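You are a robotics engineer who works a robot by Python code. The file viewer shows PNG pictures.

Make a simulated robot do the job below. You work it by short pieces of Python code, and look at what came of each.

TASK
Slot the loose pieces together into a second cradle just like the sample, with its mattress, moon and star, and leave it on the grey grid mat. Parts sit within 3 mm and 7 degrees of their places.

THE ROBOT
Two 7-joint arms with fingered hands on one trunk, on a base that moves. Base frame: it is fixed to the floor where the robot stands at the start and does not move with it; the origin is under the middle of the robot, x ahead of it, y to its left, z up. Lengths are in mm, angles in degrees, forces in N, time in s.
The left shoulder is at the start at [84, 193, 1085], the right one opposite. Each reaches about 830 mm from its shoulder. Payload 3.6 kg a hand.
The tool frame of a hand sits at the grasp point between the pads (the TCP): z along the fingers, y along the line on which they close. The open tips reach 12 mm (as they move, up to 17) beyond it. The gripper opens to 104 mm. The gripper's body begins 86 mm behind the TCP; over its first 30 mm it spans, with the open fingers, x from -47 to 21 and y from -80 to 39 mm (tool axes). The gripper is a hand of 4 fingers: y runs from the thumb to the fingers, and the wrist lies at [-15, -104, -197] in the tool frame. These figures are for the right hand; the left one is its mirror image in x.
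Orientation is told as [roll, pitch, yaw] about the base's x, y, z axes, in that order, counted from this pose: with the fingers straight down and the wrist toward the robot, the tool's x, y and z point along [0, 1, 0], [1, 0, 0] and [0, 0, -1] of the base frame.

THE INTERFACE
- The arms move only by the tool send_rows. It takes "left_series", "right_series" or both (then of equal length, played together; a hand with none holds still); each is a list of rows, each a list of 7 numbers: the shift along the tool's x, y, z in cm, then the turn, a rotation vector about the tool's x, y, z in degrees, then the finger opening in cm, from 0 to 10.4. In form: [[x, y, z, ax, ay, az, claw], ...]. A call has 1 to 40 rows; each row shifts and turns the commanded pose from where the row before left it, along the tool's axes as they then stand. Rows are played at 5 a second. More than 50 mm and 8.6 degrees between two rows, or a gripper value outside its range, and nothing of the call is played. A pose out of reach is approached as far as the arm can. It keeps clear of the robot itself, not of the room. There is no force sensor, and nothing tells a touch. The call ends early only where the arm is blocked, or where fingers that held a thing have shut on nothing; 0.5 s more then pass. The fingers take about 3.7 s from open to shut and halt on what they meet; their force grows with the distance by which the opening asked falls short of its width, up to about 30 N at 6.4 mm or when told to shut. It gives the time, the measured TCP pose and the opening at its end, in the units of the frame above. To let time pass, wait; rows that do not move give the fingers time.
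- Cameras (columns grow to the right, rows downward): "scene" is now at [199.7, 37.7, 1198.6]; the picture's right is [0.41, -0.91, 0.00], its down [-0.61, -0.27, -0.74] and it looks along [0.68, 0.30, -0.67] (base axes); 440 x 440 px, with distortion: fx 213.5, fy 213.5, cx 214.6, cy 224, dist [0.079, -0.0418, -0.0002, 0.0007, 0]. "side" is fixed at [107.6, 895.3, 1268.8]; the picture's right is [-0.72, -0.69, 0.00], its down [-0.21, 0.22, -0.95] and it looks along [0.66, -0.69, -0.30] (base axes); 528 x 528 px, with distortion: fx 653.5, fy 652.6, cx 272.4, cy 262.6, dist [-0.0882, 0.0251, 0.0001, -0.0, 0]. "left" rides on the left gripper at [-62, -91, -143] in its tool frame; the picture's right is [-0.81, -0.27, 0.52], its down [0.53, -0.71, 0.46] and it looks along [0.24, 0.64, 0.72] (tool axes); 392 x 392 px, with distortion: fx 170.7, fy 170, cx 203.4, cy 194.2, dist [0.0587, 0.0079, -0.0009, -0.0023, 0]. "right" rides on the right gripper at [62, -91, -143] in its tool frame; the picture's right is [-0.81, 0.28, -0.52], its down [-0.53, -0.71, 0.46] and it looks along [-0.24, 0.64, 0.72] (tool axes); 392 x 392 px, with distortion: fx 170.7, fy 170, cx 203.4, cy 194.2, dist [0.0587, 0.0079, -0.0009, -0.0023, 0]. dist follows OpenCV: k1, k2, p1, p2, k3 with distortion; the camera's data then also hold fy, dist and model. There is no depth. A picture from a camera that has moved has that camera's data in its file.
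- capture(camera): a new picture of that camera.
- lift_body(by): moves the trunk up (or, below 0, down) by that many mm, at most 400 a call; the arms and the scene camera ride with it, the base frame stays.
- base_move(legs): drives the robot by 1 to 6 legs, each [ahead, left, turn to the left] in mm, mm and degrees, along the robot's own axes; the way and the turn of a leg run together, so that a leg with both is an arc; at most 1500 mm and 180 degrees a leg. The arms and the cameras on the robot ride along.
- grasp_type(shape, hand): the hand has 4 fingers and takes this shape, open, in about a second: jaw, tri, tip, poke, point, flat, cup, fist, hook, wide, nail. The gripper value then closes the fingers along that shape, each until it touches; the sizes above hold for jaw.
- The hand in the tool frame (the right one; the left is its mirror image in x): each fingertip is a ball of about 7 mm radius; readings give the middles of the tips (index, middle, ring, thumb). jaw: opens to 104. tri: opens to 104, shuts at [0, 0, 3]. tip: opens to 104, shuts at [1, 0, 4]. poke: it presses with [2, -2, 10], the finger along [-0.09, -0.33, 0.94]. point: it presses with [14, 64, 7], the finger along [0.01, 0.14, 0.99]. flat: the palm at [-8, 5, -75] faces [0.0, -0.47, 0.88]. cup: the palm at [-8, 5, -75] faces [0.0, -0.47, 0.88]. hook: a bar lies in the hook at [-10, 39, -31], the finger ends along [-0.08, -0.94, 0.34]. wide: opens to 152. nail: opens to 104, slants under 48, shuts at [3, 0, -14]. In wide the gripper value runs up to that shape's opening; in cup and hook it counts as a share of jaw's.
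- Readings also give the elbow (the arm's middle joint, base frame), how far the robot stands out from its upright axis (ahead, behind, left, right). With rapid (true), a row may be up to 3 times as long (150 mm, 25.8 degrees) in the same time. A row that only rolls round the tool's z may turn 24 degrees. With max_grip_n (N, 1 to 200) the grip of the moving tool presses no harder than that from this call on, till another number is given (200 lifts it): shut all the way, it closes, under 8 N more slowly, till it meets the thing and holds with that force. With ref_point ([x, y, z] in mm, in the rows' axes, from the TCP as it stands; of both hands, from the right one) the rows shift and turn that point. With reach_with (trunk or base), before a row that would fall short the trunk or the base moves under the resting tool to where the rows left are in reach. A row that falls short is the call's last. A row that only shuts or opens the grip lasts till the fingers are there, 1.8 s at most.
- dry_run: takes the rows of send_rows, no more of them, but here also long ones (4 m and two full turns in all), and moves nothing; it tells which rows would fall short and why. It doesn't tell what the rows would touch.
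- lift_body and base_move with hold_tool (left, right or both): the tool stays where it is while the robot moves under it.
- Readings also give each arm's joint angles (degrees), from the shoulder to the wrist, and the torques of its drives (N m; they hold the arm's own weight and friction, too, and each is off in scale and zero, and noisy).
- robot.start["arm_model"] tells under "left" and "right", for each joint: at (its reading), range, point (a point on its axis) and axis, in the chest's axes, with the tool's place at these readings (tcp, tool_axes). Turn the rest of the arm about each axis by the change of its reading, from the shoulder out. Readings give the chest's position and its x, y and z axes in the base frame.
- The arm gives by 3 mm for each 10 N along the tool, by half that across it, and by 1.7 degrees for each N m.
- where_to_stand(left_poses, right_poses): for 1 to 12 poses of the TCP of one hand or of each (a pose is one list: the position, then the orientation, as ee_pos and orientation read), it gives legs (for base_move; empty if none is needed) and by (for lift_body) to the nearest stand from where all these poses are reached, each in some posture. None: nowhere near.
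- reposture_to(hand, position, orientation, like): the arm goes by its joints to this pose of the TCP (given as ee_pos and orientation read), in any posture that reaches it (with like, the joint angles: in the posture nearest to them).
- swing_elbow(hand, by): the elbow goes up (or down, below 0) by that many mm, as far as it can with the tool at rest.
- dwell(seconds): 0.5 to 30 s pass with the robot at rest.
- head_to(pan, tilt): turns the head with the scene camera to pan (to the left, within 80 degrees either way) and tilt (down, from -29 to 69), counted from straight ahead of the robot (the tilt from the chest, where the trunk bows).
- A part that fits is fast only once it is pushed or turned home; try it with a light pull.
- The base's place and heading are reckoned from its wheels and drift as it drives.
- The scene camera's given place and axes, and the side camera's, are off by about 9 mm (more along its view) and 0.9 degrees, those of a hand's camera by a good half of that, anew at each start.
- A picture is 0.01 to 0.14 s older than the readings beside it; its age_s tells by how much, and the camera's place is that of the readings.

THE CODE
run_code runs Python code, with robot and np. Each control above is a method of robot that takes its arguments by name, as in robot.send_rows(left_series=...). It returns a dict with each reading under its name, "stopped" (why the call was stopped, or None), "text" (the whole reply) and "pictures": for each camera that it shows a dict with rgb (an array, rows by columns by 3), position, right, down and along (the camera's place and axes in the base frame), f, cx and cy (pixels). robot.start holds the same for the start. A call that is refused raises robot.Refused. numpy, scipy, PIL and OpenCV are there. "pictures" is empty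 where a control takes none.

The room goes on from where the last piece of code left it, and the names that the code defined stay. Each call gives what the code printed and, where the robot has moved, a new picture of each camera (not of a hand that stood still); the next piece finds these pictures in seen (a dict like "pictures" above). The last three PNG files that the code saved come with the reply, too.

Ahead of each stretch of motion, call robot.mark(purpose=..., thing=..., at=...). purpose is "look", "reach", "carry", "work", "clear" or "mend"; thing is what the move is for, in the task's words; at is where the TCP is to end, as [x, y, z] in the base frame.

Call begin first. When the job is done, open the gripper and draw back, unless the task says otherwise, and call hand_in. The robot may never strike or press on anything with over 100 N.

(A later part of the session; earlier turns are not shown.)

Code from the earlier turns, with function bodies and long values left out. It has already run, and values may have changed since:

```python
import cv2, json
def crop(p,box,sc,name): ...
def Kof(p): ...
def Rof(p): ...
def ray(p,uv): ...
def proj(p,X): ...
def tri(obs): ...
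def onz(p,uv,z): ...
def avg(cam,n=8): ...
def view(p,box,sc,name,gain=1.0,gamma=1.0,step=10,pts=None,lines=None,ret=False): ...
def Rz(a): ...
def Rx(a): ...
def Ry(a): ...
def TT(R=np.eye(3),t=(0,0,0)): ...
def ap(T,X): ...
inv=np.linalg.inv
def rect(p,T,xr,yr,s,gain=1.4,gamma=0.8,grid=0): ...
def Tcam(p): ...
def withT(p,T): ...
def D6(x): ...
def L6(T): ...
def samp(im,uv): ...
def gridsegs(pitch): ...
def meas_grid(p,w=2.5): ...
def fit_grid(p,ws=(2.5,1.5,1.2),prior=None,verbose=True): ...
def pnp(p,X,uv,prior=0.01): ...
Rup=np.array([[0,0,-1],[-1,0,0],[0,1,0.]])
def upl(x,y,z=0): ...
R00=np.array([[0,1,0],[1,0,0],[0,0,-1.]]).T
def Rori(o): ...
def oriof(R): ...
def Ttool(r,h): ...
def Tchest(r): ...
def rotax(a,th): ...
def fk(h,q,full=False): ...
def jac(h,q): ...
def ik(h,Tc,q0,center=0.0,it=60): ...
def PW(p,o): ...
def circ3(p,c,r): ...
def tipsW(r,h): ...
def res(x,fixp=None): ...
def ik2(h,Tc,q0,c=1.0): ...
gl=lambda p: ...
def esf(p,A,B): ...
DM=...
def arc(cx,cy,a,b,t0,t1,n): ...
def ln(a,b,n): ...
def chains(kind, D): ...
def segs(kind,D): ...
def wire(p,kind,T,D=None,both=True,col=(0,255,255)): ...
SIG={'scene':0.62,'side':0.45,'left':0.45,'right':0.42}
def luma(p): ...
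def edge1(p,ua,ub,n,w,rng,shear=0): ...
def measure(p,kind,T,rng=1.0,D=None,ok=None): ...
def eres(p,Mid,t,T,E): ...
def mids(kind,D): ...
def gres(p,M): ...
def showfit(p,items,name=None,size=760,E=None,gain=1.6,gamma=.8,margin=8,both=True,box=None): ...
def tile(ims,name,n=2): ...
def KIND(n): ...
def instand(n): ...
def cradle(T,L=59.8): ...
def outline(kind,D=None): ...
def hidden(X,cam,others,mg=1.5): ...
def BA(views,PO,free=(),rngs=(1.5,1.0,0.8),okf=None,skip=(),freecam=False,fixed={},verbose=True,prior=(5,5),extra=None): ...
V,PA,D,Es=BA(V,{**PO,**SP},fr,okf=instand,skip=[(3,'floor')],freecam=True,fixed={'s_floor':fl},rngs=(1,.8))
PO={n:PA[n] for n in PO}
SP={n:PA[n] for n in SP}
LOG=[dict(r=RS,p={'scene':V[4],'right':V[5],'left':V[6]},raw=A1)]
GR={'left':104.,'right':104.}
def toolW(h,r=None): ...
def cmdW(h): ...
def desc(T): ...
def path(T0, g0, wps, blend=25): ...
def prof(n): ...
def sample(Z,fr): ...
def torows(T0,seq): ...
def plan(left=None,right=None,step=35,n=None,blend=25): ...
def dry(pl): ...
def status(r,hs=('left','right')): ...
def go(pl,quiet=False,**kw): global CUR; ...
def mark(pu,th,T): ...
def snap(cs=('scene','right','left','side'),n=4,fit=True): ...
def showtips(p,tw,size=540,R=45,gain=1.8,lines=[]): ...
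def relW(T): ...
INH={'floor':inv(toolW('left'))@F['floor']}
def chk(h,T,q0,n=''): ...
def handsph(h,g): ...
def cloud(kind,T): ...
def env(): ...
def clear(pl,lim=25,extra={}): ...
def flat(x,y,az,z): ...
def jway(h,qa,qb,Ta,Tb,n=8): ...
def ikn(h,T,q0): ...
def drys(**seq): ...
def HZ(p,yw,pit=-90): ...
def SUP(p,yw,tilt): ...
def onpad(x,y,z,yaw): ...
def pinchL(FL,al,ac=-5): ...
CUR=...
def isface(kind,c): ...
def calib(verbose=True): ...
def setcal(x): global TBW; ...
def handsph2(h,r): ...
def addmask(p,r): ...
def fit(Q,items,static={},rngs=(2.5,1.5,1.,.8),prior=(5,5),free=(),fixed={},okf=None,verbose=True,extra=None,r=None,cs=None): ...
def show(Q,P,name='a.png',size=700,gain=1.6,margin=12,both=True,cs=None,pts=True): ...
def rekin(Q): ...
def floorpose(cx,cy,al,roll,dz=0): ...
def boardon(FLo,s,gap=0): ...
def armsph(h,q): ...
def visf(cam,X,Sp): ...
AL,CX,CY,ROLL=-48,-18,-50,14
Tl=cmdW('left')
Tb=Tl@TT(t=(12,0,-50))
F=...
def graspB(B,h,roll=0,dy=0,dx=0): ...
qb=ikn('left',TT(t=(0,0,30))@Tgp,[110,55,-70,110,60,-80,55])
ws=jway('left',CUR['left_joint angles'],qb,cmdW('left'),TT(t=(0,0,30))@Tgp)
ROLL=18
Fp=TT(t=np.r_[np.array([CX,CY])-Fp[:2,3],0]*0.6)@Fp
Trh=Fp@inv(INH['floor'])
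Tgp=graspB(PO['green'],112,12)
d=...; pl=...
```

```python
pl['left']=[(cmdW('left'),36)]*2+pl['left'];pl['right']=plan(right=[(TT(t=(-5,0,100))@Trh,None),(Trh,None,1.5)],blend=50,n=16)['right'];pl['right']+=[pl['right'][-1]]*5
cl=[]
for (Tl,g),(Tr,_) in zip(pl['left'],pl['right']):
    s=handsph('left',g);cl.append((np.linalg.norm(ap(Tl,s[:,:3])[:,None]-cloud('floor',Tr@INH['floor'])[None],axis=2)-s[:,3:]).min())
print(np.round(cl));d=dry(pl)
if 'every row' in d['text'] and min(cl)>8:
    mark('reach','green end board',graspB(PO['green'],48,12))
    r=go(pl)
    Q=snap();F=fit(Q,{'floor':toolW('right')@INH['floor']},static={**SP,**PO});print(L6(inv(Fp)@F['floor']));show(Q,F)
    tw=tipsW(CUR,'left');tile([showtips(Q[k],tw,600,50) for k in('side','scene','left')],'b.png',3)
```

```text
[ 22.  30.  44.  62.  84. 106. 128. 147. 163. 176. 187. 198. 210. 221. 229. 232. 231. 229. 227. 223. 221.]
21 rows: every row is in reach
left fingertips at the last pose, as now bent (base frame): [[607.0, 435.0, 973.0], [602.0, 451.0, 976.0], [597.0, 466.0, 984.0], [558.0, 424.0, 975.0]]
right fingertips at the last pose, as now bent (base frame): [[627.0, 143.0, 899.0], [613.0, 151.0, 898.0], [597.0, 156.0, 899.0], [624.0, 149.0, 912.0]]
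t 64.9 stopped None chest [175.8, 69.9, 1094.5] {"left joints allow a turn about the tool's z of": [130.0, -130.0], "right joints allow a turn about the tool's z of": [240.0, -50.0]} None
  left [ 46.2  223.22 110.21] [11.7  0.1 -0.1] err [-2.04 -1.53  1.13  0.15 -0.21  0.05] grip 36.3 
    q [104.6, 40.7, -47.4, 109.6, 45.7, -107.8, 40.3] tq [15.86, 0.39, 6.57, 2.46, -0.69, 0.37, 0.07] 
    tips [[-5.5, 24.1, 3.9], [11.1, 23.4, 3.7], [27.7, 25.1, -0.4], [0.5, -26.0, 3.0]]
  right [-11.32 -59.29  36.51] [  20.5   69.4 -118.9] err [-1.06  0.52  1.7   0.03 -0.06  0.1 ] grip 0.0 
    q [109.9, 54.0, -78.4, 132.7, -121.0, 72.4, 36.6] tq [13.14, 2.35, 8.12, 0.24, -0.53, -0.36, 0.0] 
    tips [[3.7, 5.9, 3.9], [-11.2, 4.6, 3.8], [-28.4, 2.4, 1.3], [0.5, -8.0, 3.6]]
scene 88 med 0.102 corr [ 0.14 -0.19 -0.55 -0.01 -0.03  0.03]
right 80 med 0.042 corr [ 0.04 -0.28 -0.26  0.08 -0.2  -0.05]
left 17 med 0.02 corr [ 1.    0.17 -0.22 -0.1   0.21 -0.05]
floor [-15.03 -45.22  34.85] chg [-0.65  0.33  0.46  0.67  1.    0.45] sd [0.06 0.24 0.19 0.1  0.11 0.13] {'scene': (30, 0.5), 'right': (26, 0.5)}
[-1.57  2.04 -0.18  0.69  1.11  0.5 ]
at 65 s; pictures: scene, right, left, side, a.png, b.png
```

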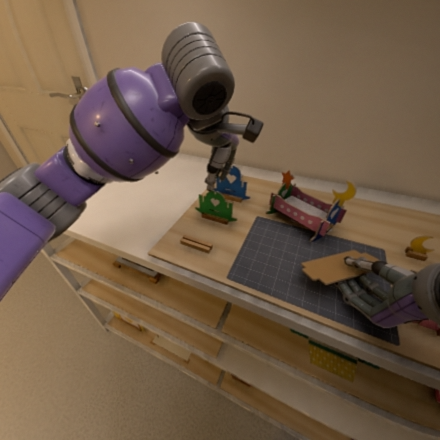

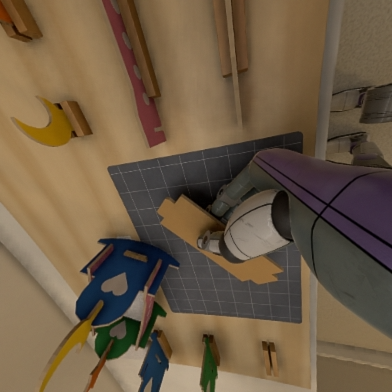

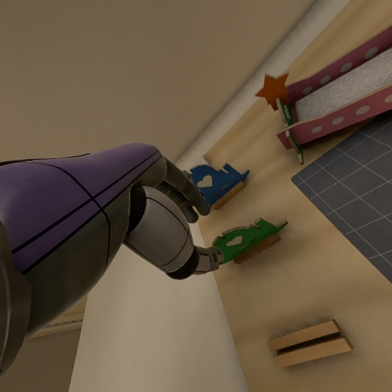

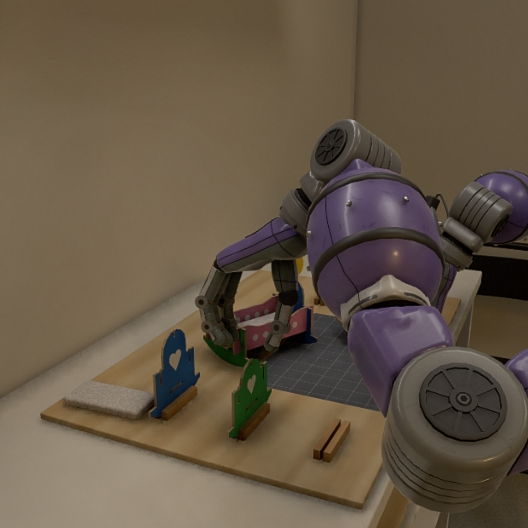

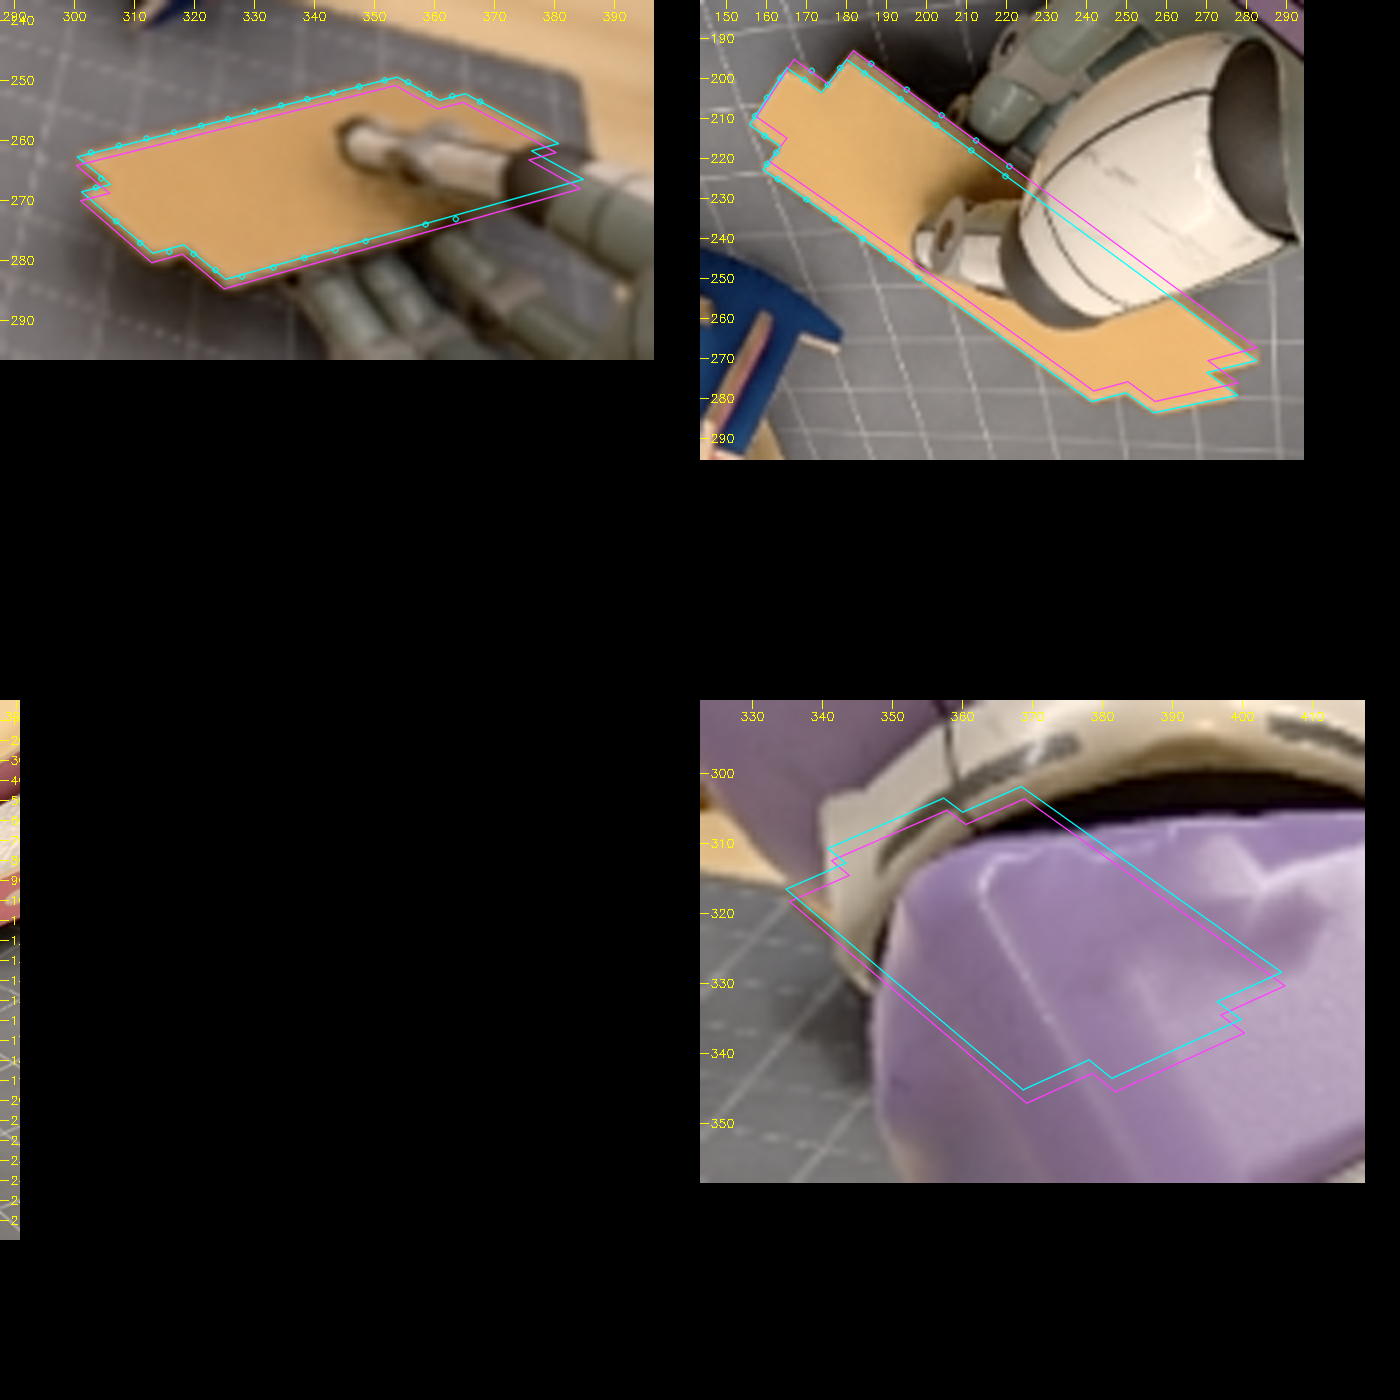

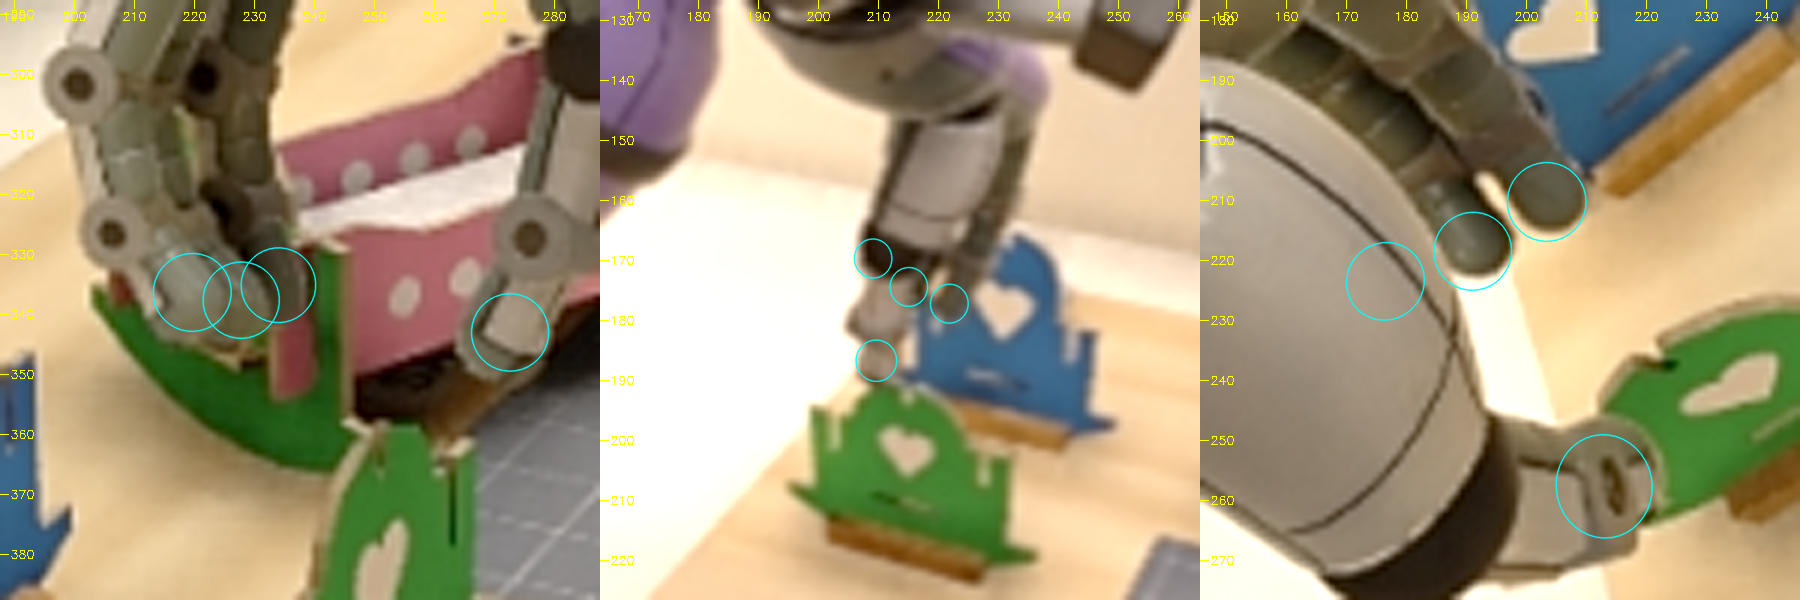

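```python
INH['floor']=inv(toolW('right'))@F['floor'];FLH=F['floor'];QH=Q
Tg=graspB(PO['green'],46.5,12,1.0,1.3)
pl=plan(left=[(Tg,20)],step=22);d=dry(pl)
r=go(pl);tw=tipsW(CUR,'left');print(tw)
dx=PO['green'][0,3]-((tw[:2,0].mean()+tw[3,0])/2+0.5);print(dx)
if abs(dx)<3:
    Tg=TT(t=(dx*(abs(dx)>0.7),0,0))@Tg
    r=go({'left':[(Tg,13),(Tg,1.0),(Tg,1.0),(Tg,1.0)]});print(tipsW(CUR,'left'))
    Q=snap();ST={**SP,**{k:v for k,v in PO.items() if k!='green'}}
    F=fit(Q,{'green':PO['green']},static=ST,okf=instand);show(Q,F)
```

```text
6 rows: every row is in reach
left fingertips at the last pose, as now bent (base frame): [[607.0, 436.0, 907.0], [602.0, 452.0, 911.0], [598.0, 467.0, 918.0], [558.0, 425.0, 910.0]]
t 66.6 stopped None chest [175.4, 70.8, 1095.2] {"left joints allow a turn about the tool's z of": [170.0, -140.0]} None
  left [ 49.23 224.9   45.01] [12.  -0.1 -0.3] err [-1.2   0.13  1.   -0.09  0.09  0.2 ] grip 21.1 
    q [97.8, 43.7, -51.8, 111.7, 41.4, -99.8, 43.3] tq [15.36, 0.67, 7.29, 2.75, -0.63, 0.33, 0.1] 
    tips [[-6.2, 18.3, 4.3], [11.2, 16.7, 4.5], [27.7, 17.9, -0.8], [-0.1, -17.0, 3.0]]
[[ 67.52 219.63  39.55]
 [ 66.   236.7   42.97]
 [ 67.26 251.73  51.59]
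 [ 32.24 225.52  42.03]]
-2.1541642229107296
t 68.7 stopped None chest [175.5, 70.9, 1095.2] {"left joints allow a turn about the tool's z of": [170.0, -140.0]} None
  left [ 46.67 224.85  44.51] [12.1 -0.1 -0.4] err [-1.35 -0.27  1.48 -0.11  0.19  0.3 ] grip 1.5 
    q [97.6, 44.0, -51.7, 112.2, 41.5, -100.0, 43.4] tq [15.56, 1.3, 7.6, 2.91, -0.57, 0.3, 0.19] 
    tips [[-6.0, 4.9, 3.0], [10.4, 4.9, 4.4], [26.6, 3.3, 0.1], [0.1, -9.2, 2.4]]
[[ 51.54 219.58  40.33]
 [ 51.65 235.91  42.4 ]
 [ 50.14 250.86  50.  ]
 [ 37.48 225.52  42.17]]
scene 88 med 0.098 corr [ 0.37 -0.16 -0.51 -0.01 -0.06  0.03]
right 81 med 0.039 corr [-0.   -0.32 -0.27  0.07 -0.2  -0.06]
left 17 med 0.027 corr [ 0.2   0.27 -0.73 -0.04  0.11 -0.05]
green [ 48.1  224.8    0.08] chg [-0.    0.34 -0.25  3.02  0.07 -0.12] sd [0.22 0.17 0.08 0.09 0.09 0.19] {'scene': (14, 0.5), 'right': (9, 0.6), 'left': (25, 0.3), 'side': (34, 0.8)}
at 69 s; pictures: scene, left, side, a.png
```

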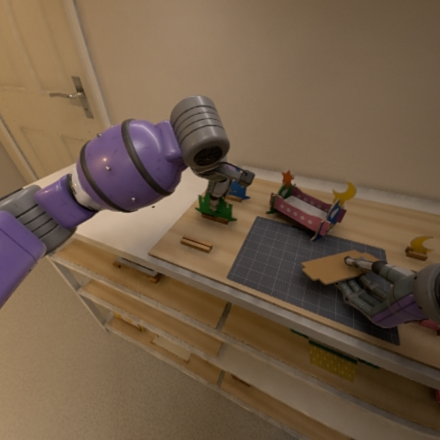

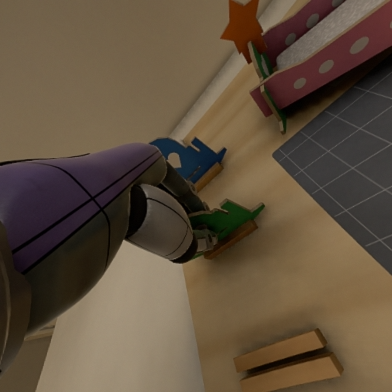

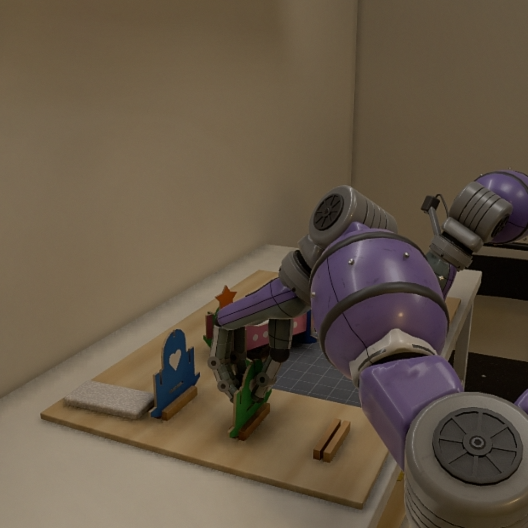

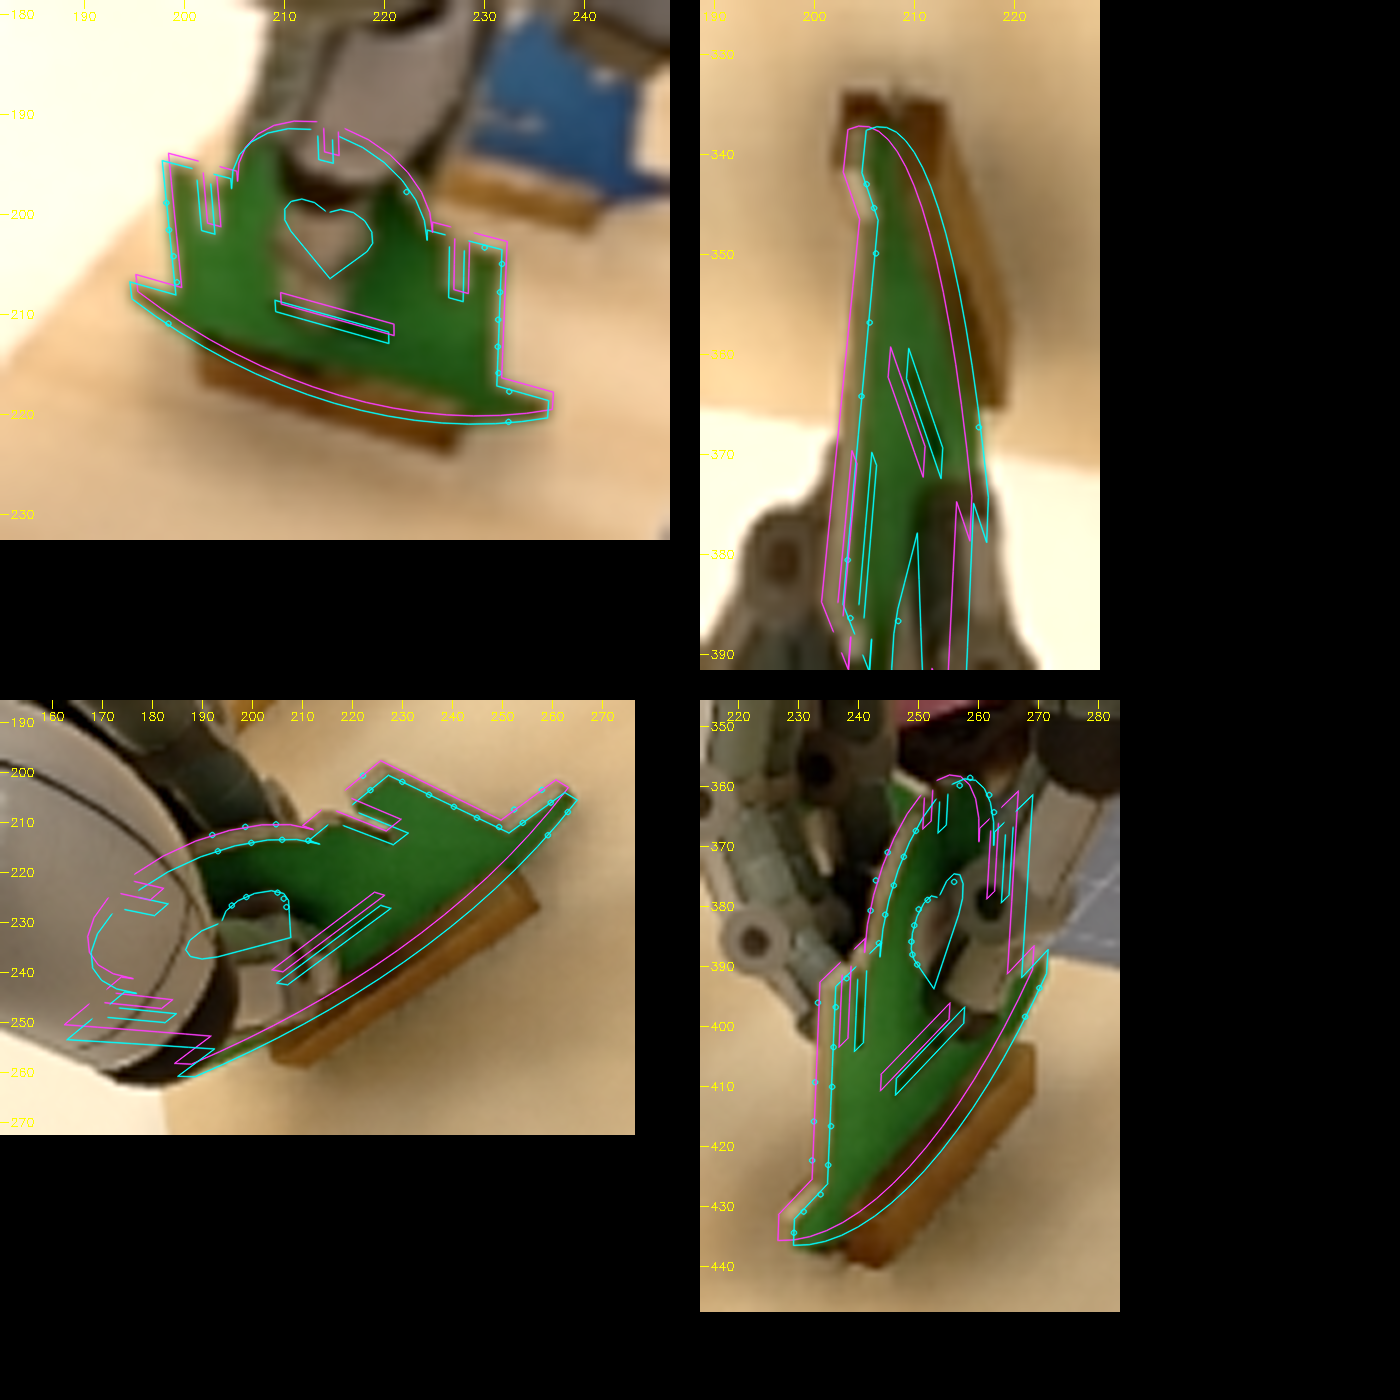

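```python
INH['green']=inv(toolW('left'))@F['green'];QG=Q;GG=F['green']
def patch(p,T,box,ss=6):
    # pixels whose centres fall in box (part coords) on the visible face
    cam=ap(inv(T),p['position']);zf=np.sign(cam[2])*1.5
    U=proj(p,ap(T,[(x,y,zf) for x in box[:2] for y in box[2:]]));x0,y0=np.floor(U.min(0)).astype(int)-3;x1,y1=np.ceil(U.max(0)).astype(int)+4
    if min(x0,y0)<0 or max(x1,y1)>p['rgb'].shape[0]: return None
    xs=x0-.5+(np.arange((x1-x0)*ss)+.5)/ss;ys=y0-.5+(np.arange((y1-y0)*ss)+.5)/ss;X,Y=np.meshgrid(xs,ys)
    d=ray(p,np.c_[X.ravel(),Y.ravel()])@T[:3,:3]
    a=(cam+d*((zf-cam[2])/d[:,2])[:,None])[:,:2].reshape(X.shape+(2,));b=(cam+d*((-zf-cam[2])/d[:,2])[:,None])[:,:2].reshape(X.shape+(2,))
    c=a.reshape(y1-y0,ss,x1-x0,ss,2).mean((1,3));m=(c[...,0]>box[0])&(c[...,0]<box[1])&(c[...,1]>box[2])&(c[...,1]<box[3])
    return dict(a=a,b=b,c=c,m=m,Y=luma(p)[y0:y1,x0:x1],rgb=p['rgb'][y0:y1,x0:x1],ss=ss,cam=p['cam'])
def rectfit(pt,x0,x1,y0,y1,ret=False):
    a,b=pt['a'],pt['b'];ins=(a[...,0]>x0)&(a[...,0]<x1)&(a[...,1]>y0)&(a[...,1]<y1);d=b-a
    tx=np.where(d[...,0]>0,x1-a[...,0],x0-a[...,0])/d[...,0];ty=np.where(d[...,1]>0,y1-a[...,1],y0-a[...,1])/d[...,1]
    labs=[ins&(np.minimum(tx,ty)>=1),ins&(tx<1)&(tx<ty),ins&(ty<1)&(ty<=tx)];ss=pt['ss'];m=pt['m'];c=pt['c']-pt['c'][m].mean(0);E=0;outs=[]
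    rgb=pt['rgb']
    for ch,sg,sn in((pt['Y'],SIG[pt['cam']],2.),(rgb[...,0]-pt['Y'],1.1,3.),(rgb[...,2]-pt['Y'],1.1,3.)):
        B=[cv2.resize(cv2.GaussianBlur(l.astype(np.float32),(0,0),ss*np.sqrt(sg*sg-1/12)),m.shape[::-1],interpolation=cv2.INTER_AREA)[m] for l in labs]
        B=np.stack([np.ones(m.sum()),c[m][:,0],c[m][:,1]]+B,1);reg=np.diag([0,0,0,1,1,1.])*(sn/60)**2
        k=np.linalg.solve(B.T@B+reg,B.T@ch[m]);e=((B@k-ch[m])**2).sum()+k@reg@k
        E+=m.sum()*np.log(e/m.sum()+1)*(1 if sg<1 else .25);outs.append((k,np.sqrt(e/m.sum())))
    return outs if ret else E
PB=LOG[1]['p']
pts=[patch(p,T,(-19,19,21,33)) for p,T in [(V[0],PO['blue']),(V[0],PO['green']),(V[1],PO['green']),(V[4],PO['green']),(V[2],PO['green']),(V[2],PO['blue']),(V[6],PO['green']),(V[6],PO['blue']),(QH['left'],PO['green']),(QH['left'],PO['blue'])]]
from scipy.optimize import minimize
for i,pt in enumerate(pts):
    best=min((rectfit(pt,-15,15,z-h/2,z+h/2),z,h) for z in np.arange(25,28.6,.2) for h in(2.6,3,3.4,3.8,4.2,4.8,5.4));print(i,pt['cam'],pt['m'].sum(),np.round(best,2),rectfit(pt,-15,15,best[1]-best[2]/2,best[1]+best[2]/2,True)[0])
```

```text
0 side 157 [372.83  27.     3.8 ] (array([ 39.  ,   0.09,   0.33,  17.27, -15.4 ,   8.88]), np.float64(2.807811684876298))
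1 side 141 [281.62  26.4    3.4 ] (array([ 51.97,  -0.  ,   0.41,   0.  , -42.58,  -2.15]), np.float64(2.3408635697893194))
2 scene 49 [150.64  26.     5.4 ] (array([ 58.47,  -0.01,   0.99,  83.47, -58.34,  12.03]), np.float64(4.070289676894155))
3 scene 59 [267.34  26.6    5.4 ] (array([47.2 , -0.34,  0.53, 20.68, 10.07, -3.42]), np.float64(7.255242651746563))
4 left 46 [106.98  27.     5.4 ] (array([51.21, -0.17,  0.58,  6.38, 19.77, -1.91]), np.float64(2.7598307764970373))
5 left 41 [134.39  27.4    4.8 ] (array([40.97, -0.24,  0.66, 22.39, 55.88, 49.32]), np.float64(4.246793043260729))
6 left 68 [292.73  26.4    5.4 ] (array([ 46.3 ,   0.22,   0.56,  26.87, -28.24,   3.11]), np.float64(6.96097593021305))
7 left 59 [248.86  26.8    5.4 ] (array([33.27,  0.2 ,  0.67, 15.92, -4.27, 19.35]), np.float64(5.895136684220449))
8 left 102 [407.92  27.2    4.8 ] (array([39.14, -0.26,  0.55,  0.  , -9.08,  2.3 ]), np.float64(5.822911029694597))
9 left 104 [341.98  26.8    3.4 ] (array([ 33.04,   0.38,   0.52, -88.21, -19.86,   4.97]), np.float64(4.201846349009147))
at 69 s; pictures: none, as the robot has not moved
```

```python
TSF=TT(SP['s_blue'][:3,:3],(SP['s_blue'][:3,3]+SP['s_green'][:3,3])/2)
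d=SP['s_blue'][:3,3]-SP['s_green'][:3,3];azs=np.degrees(np.arctan2(d[1],d[0]))
sfl=flat(TSF[0,3],TSF[1,3],azs,-0.4+DM['mz'])
p=QH['right'];p2=V[0]
tile([view(p,(70,225,190,345),7,'',2.2,.7,ret=True),view(p,(70,225,190,345),7,'',2.2,.7,ret=True,lines=wire(p,'floor',sfl)+wire(p,'blue',SP['s_blue'],both=False)),
 view(p2,(205,325,245,365),21,'',2.2,.7,ret=True),view(p2,(205,325,245,365),21,'',2.2,.7,ret=True,lines=wire(p2,'floor',sfl)+wire(p2,'green',SP['s_green'],both=False))],'a.png')
tile([view(QG['left'],(180,180,270,270),9,'',2.2,.7,ret=True),view(p,(100,70,190,160),9,'',2,.7,ret=True)],'b.png')
```

```text
at 69 s; pictures: a.png, b.png
```

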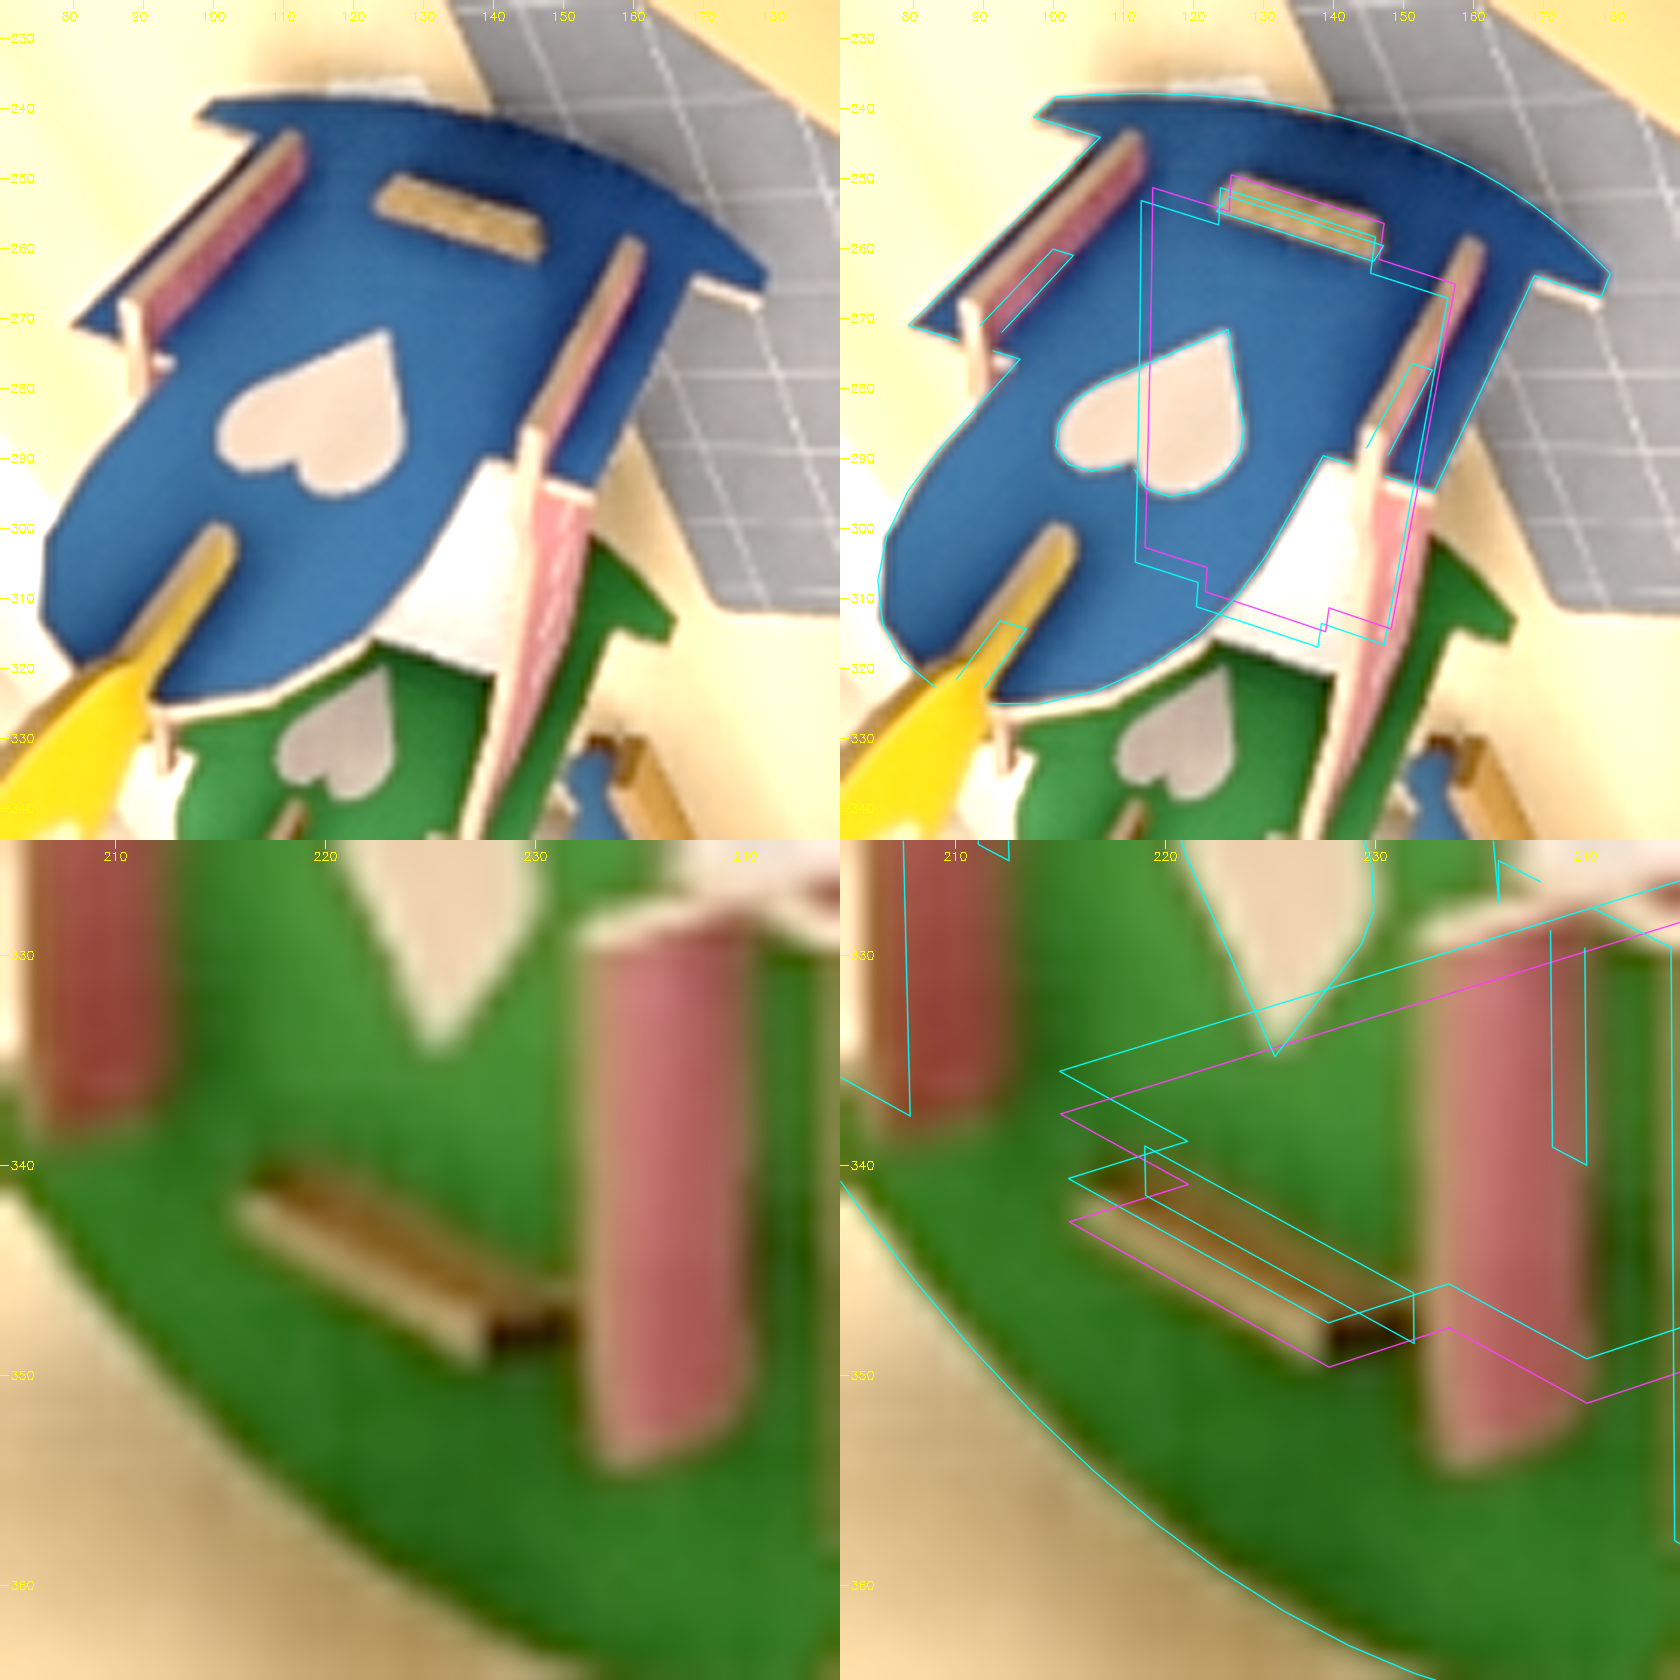

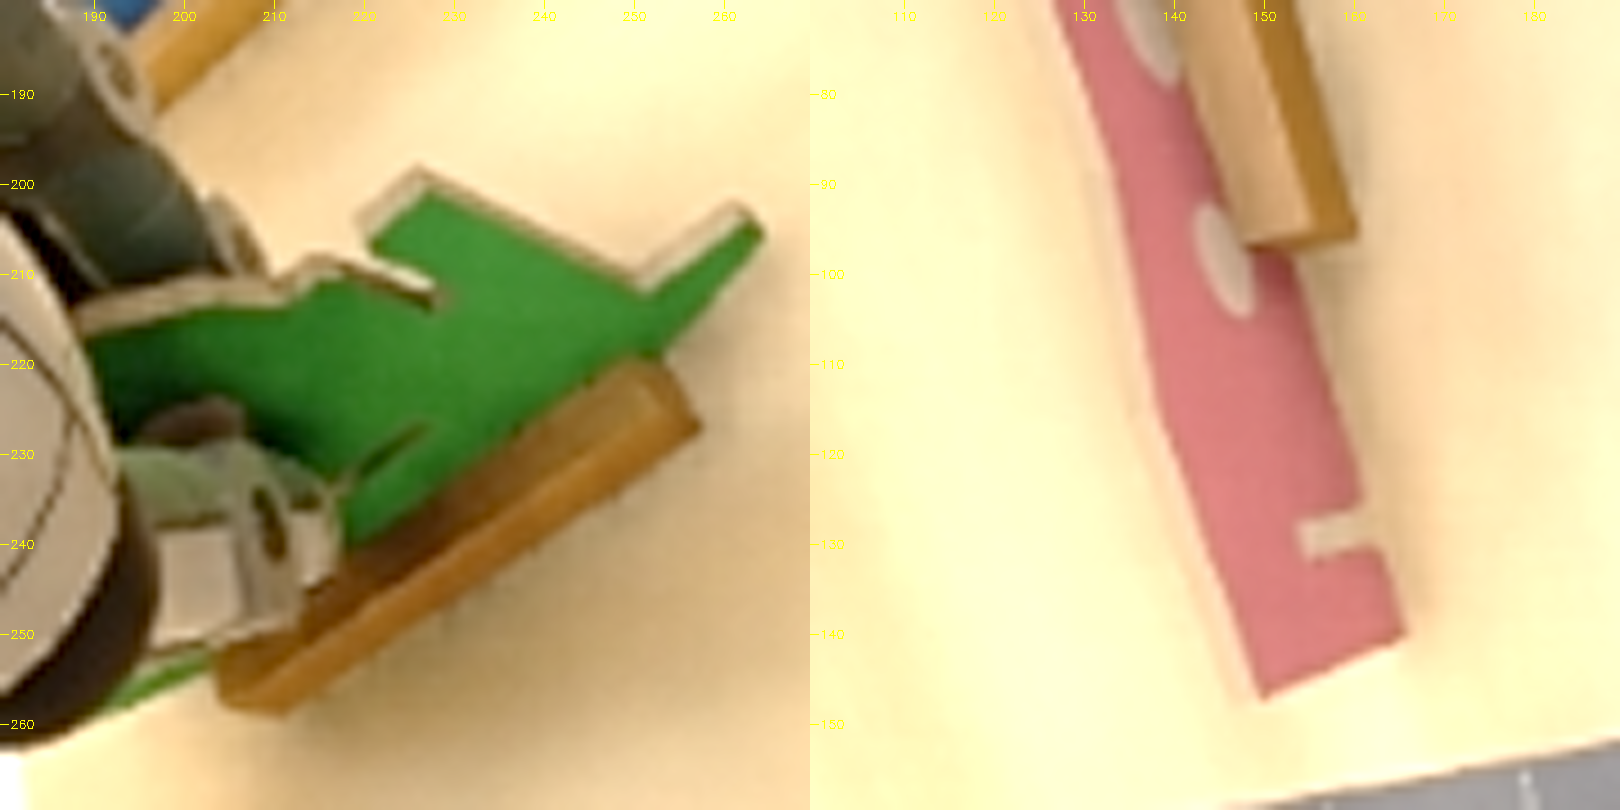

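```python
DM.update(mz=26.65,mh=3.4,sw=3.4,sx=32.15,rs=59.8)
STG=PO.pop('green');ST={**SP,**PO}
Tl=TT(t=(1.5,0,22))@cmdW('left');Tl2=TT(t=(-12,-8,28))@Tl
mark('carry','green end board',boardon(FLH,1,14)@inv(INH['green']))
r=go(plan(left=[(Tl,None,1.5),(Tl2,None)],step=22,blend=10))
Q=snap();F=fit(Q,{'green':toolW('left')@INH['green']},static=ST,rngs=(4,3,2,1,.8));show(Q,F)
print(relW(F['green']));status(r,['right'])
```

```text
t 70.3 stopped None chest [175.5, 70.7, 1095.2] {"left joints allow a turn about the tool's z of": [160.0, -140.0]} None
  left [ 34.56 216.73  94.51] [12.  -0.1 -0.3] err [-1.47 -1.88  1.45 -0.09  0.09  0.2 ] grip 1.6 
    q [103.1, 41.8, -49.0, 113.1, 45.5, -107.3, 43.2] tq [16.09, -0.25, 6.83, 2.12, -0.61, 0.31, 0.13] 
    tips [[-5.5, 5.9, 3.0], [10.1, 4.2, 3.9], [27.2, 3.1, 0.2], [-1.3, -8.8, 1.6]]
scene 89 med 0.105 corr [ 0.21 -0.18 -0.55 -0.01 -0.04  0.02]
right 80 med 0.035 corr [-0.   -0.26 -0.25  0.08 -0.2  -0.06]
left 21 med 0.019 corr [-0.19  0.92 -0.23 -0.04  0.15 -0.01]
green [ 35.39 216.3   50.01] chg [ 0.3  -0.04  0.61 -4.06  7.95  0.07] sd [0.17 0.07 0.06 0.07 0.08 0.14] {'scene': (30, 0.8), 'right': (9, 0.6), 'left': (34, 0.7), 'side': (50, 0.8)}
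[ 35.39 216.3   50.01] [-0.28  1.01  8.03]
t 70.3 stopped None chest [175.5, 70.7, 1095.2] {"left joints allow a turn about the tool's z of": [160.0, -140.0]} None
  right [-11.25 -59.42  36.51] [  20.5   69.4 -119. ] err [-0.93  0.54  1.67  0.01  0.04  0.14] grip 0.0 
    q [109.9, 54.0, -78.4, 132.7, -120.9, 72.4, 36.6] tq [12.97, 1.91, 8.21, 0.42, -0.56, -0.42, 0.05] 
    tips [[5.0, 6.9, 3.9], [-11.1, 4.6, 2.5], [-28.4, 2.4, 1.3], [0.5, -8.0, 3.6]]
at 70 s; pictures: scene, left, side, a.png
```

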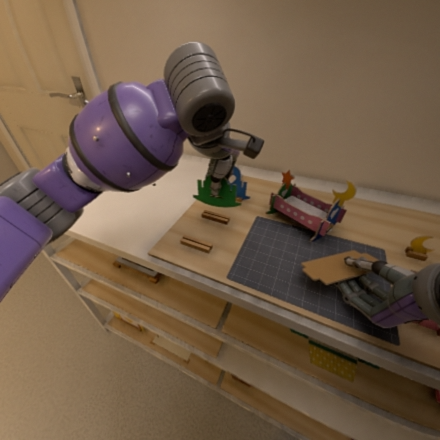

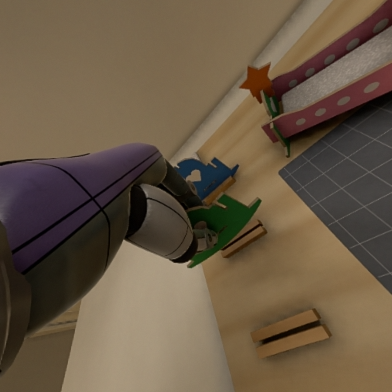

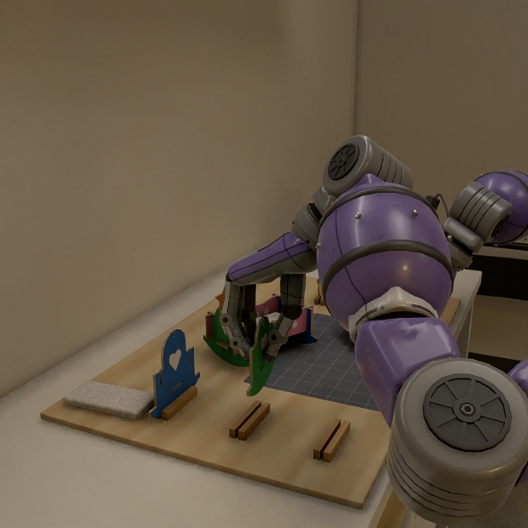

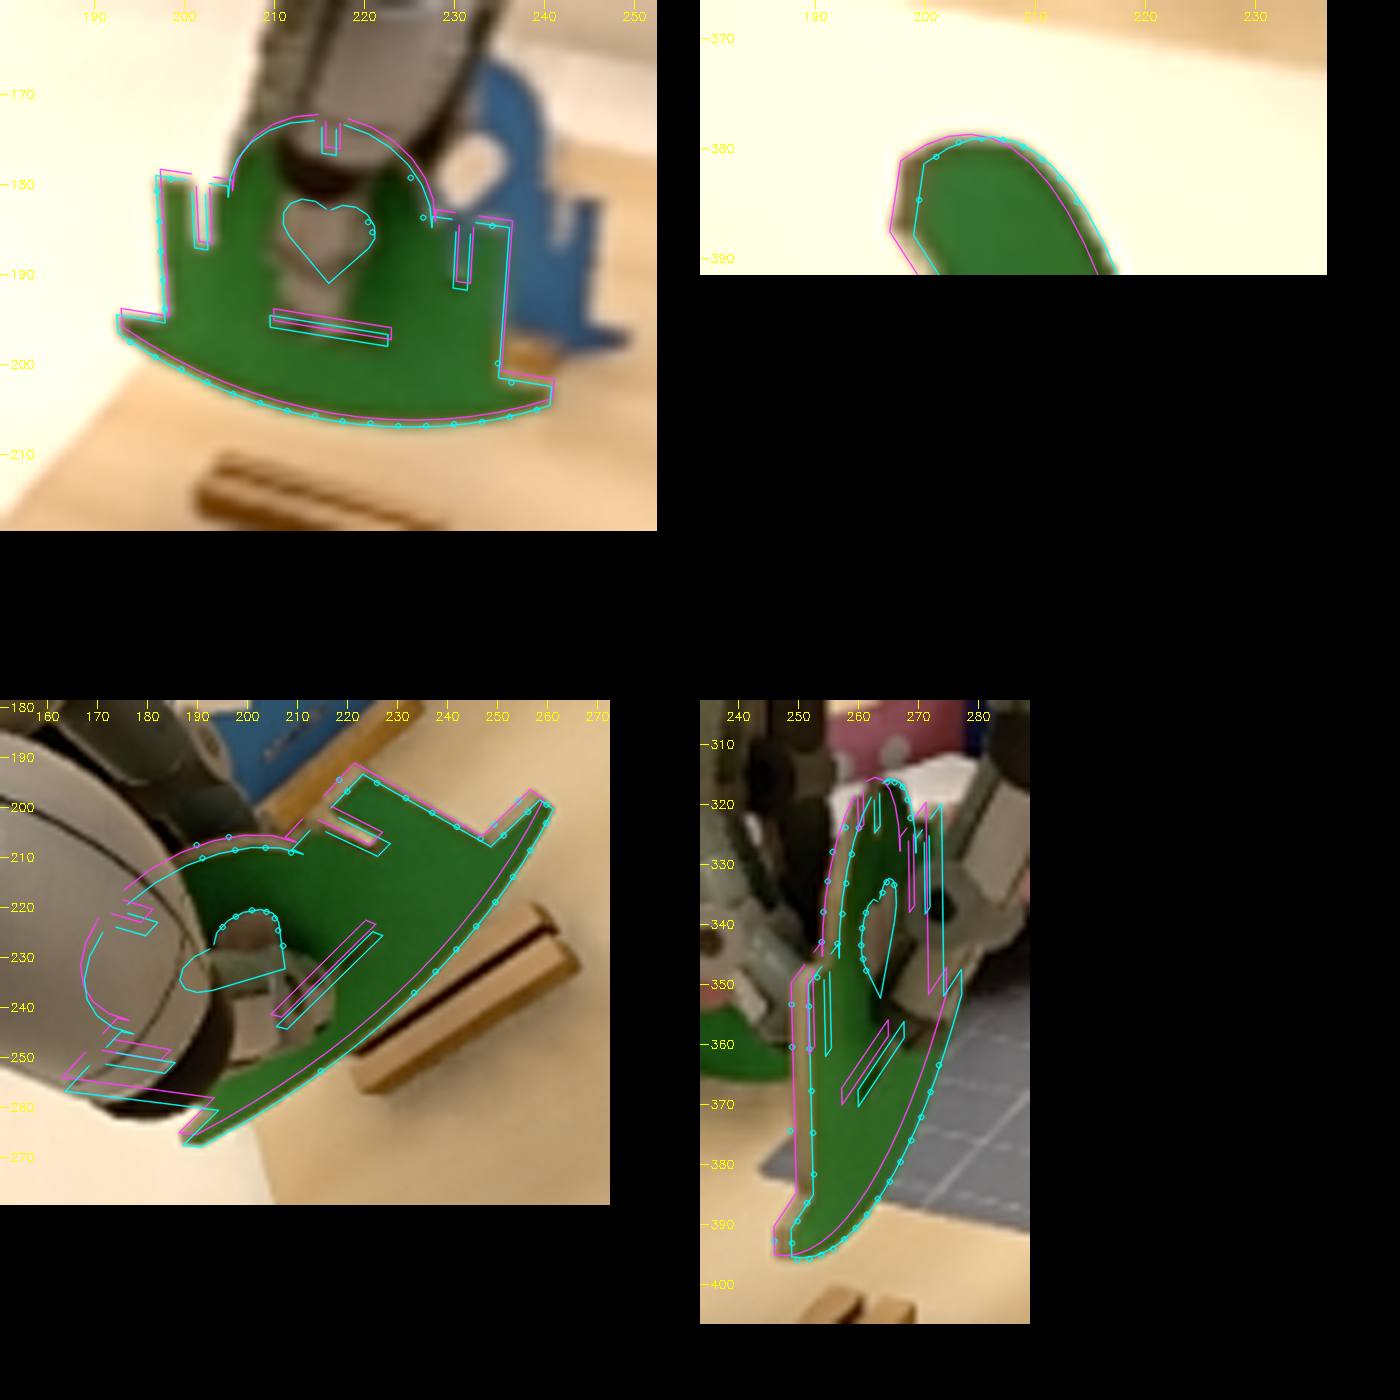

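```python
INH['green']=inv(toolW('left'))@F['green']
def JT(FLo,s): return FLo@TT(Rz(0 if s>0 else 180),(s*(DM['fl']+DM['tl']),0,0))
def MT(s): return TT(Rup.T)@TT(Rz(0 if s>0 else 180))@TT(t=(-1.5,0,DM['mz']))
def Bat(FLo,s,gap,y=0,z=0,pit=0,yaw=0,roll=0): return JT(FLo,s)@D6(np.array([gap,y,z,roll,pit,yaw],float))@inv(MT(s))
def rel(FLo,B,s): return L6(inv(JT(FLo,s))@B@MT(s))
def heldclear(pl,h,n,extra={},lim=25):
    E={**env(),**extra};o='right' if h=='left' else 'left';s=handsph(o,GR[o]);best={}
    for i,(T,g) in enumerate(pl[h]):
        X=cloud(KIND(n),T@INH[n]);ds={k:np.linalg.norm(X[:,None]-P[None],axis=2).min() for k,P in E.items()}
        To=pl[o][i][0] if o in pl else cmdW(o)
        ds[o]=(np.linalg.norm(X[:,None]-ap(To,s[:,:3])[None],axis=2)-s[:,3]).min();ds['mat']=X[:,2].min()
        for k,v in ds.items():
            if v<best.get(k,(lim,))[0]: best[k]=(round(float(v),1),i)
    print('held clearance',best)
H_=lambda B,n:B@inv(INH[n])
Tj=H_(Bat(FLH,1,9,0,0.5,13),'green');Tj1=TT(t=(0,0,22))@H_(Bat(FLH,1,20,0,0,10),'green');Tj2=TT(t=(-5,-8,105))@H_(Bat(FLH,1,14,0,0,4),'green');print(desc(Tj))
pl=plan(left=[(PW((-15,130,160),(5,0,-15)),None),(PW((-15,-35,170),(0,2,-45)),None),(Tj2,None),(Tj1,None,1.3),(Tj,None,2)],blend=30,step=36)
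ex={'floor':cloud('floor',FLH)};clear(pl,extra=ex);heldclear(pl,'left','green',ex);d=dry(pl)
```

```text
[  43.64 -101.65   50.13] [ -7.05   9.93 -59.53]
clearance {('left', 'floor'): (9.8, 17), ('left', 's_moon'): (23.6, 17)}
held clearance {'railA': (22.8, 15), 'floor': (14.9, 14), 'mat': (3.7, 17)}
18 rows: every row is in reach
left fingertips at the last pose, as now bent (base frame): [[686.0, 114.0, 913.0], [694.0, 128.0, 910.0], [705.0, 141.0, 912.0], [678.0, 127.0, 916.0]]
at 70 s; pictures: scene, side
```

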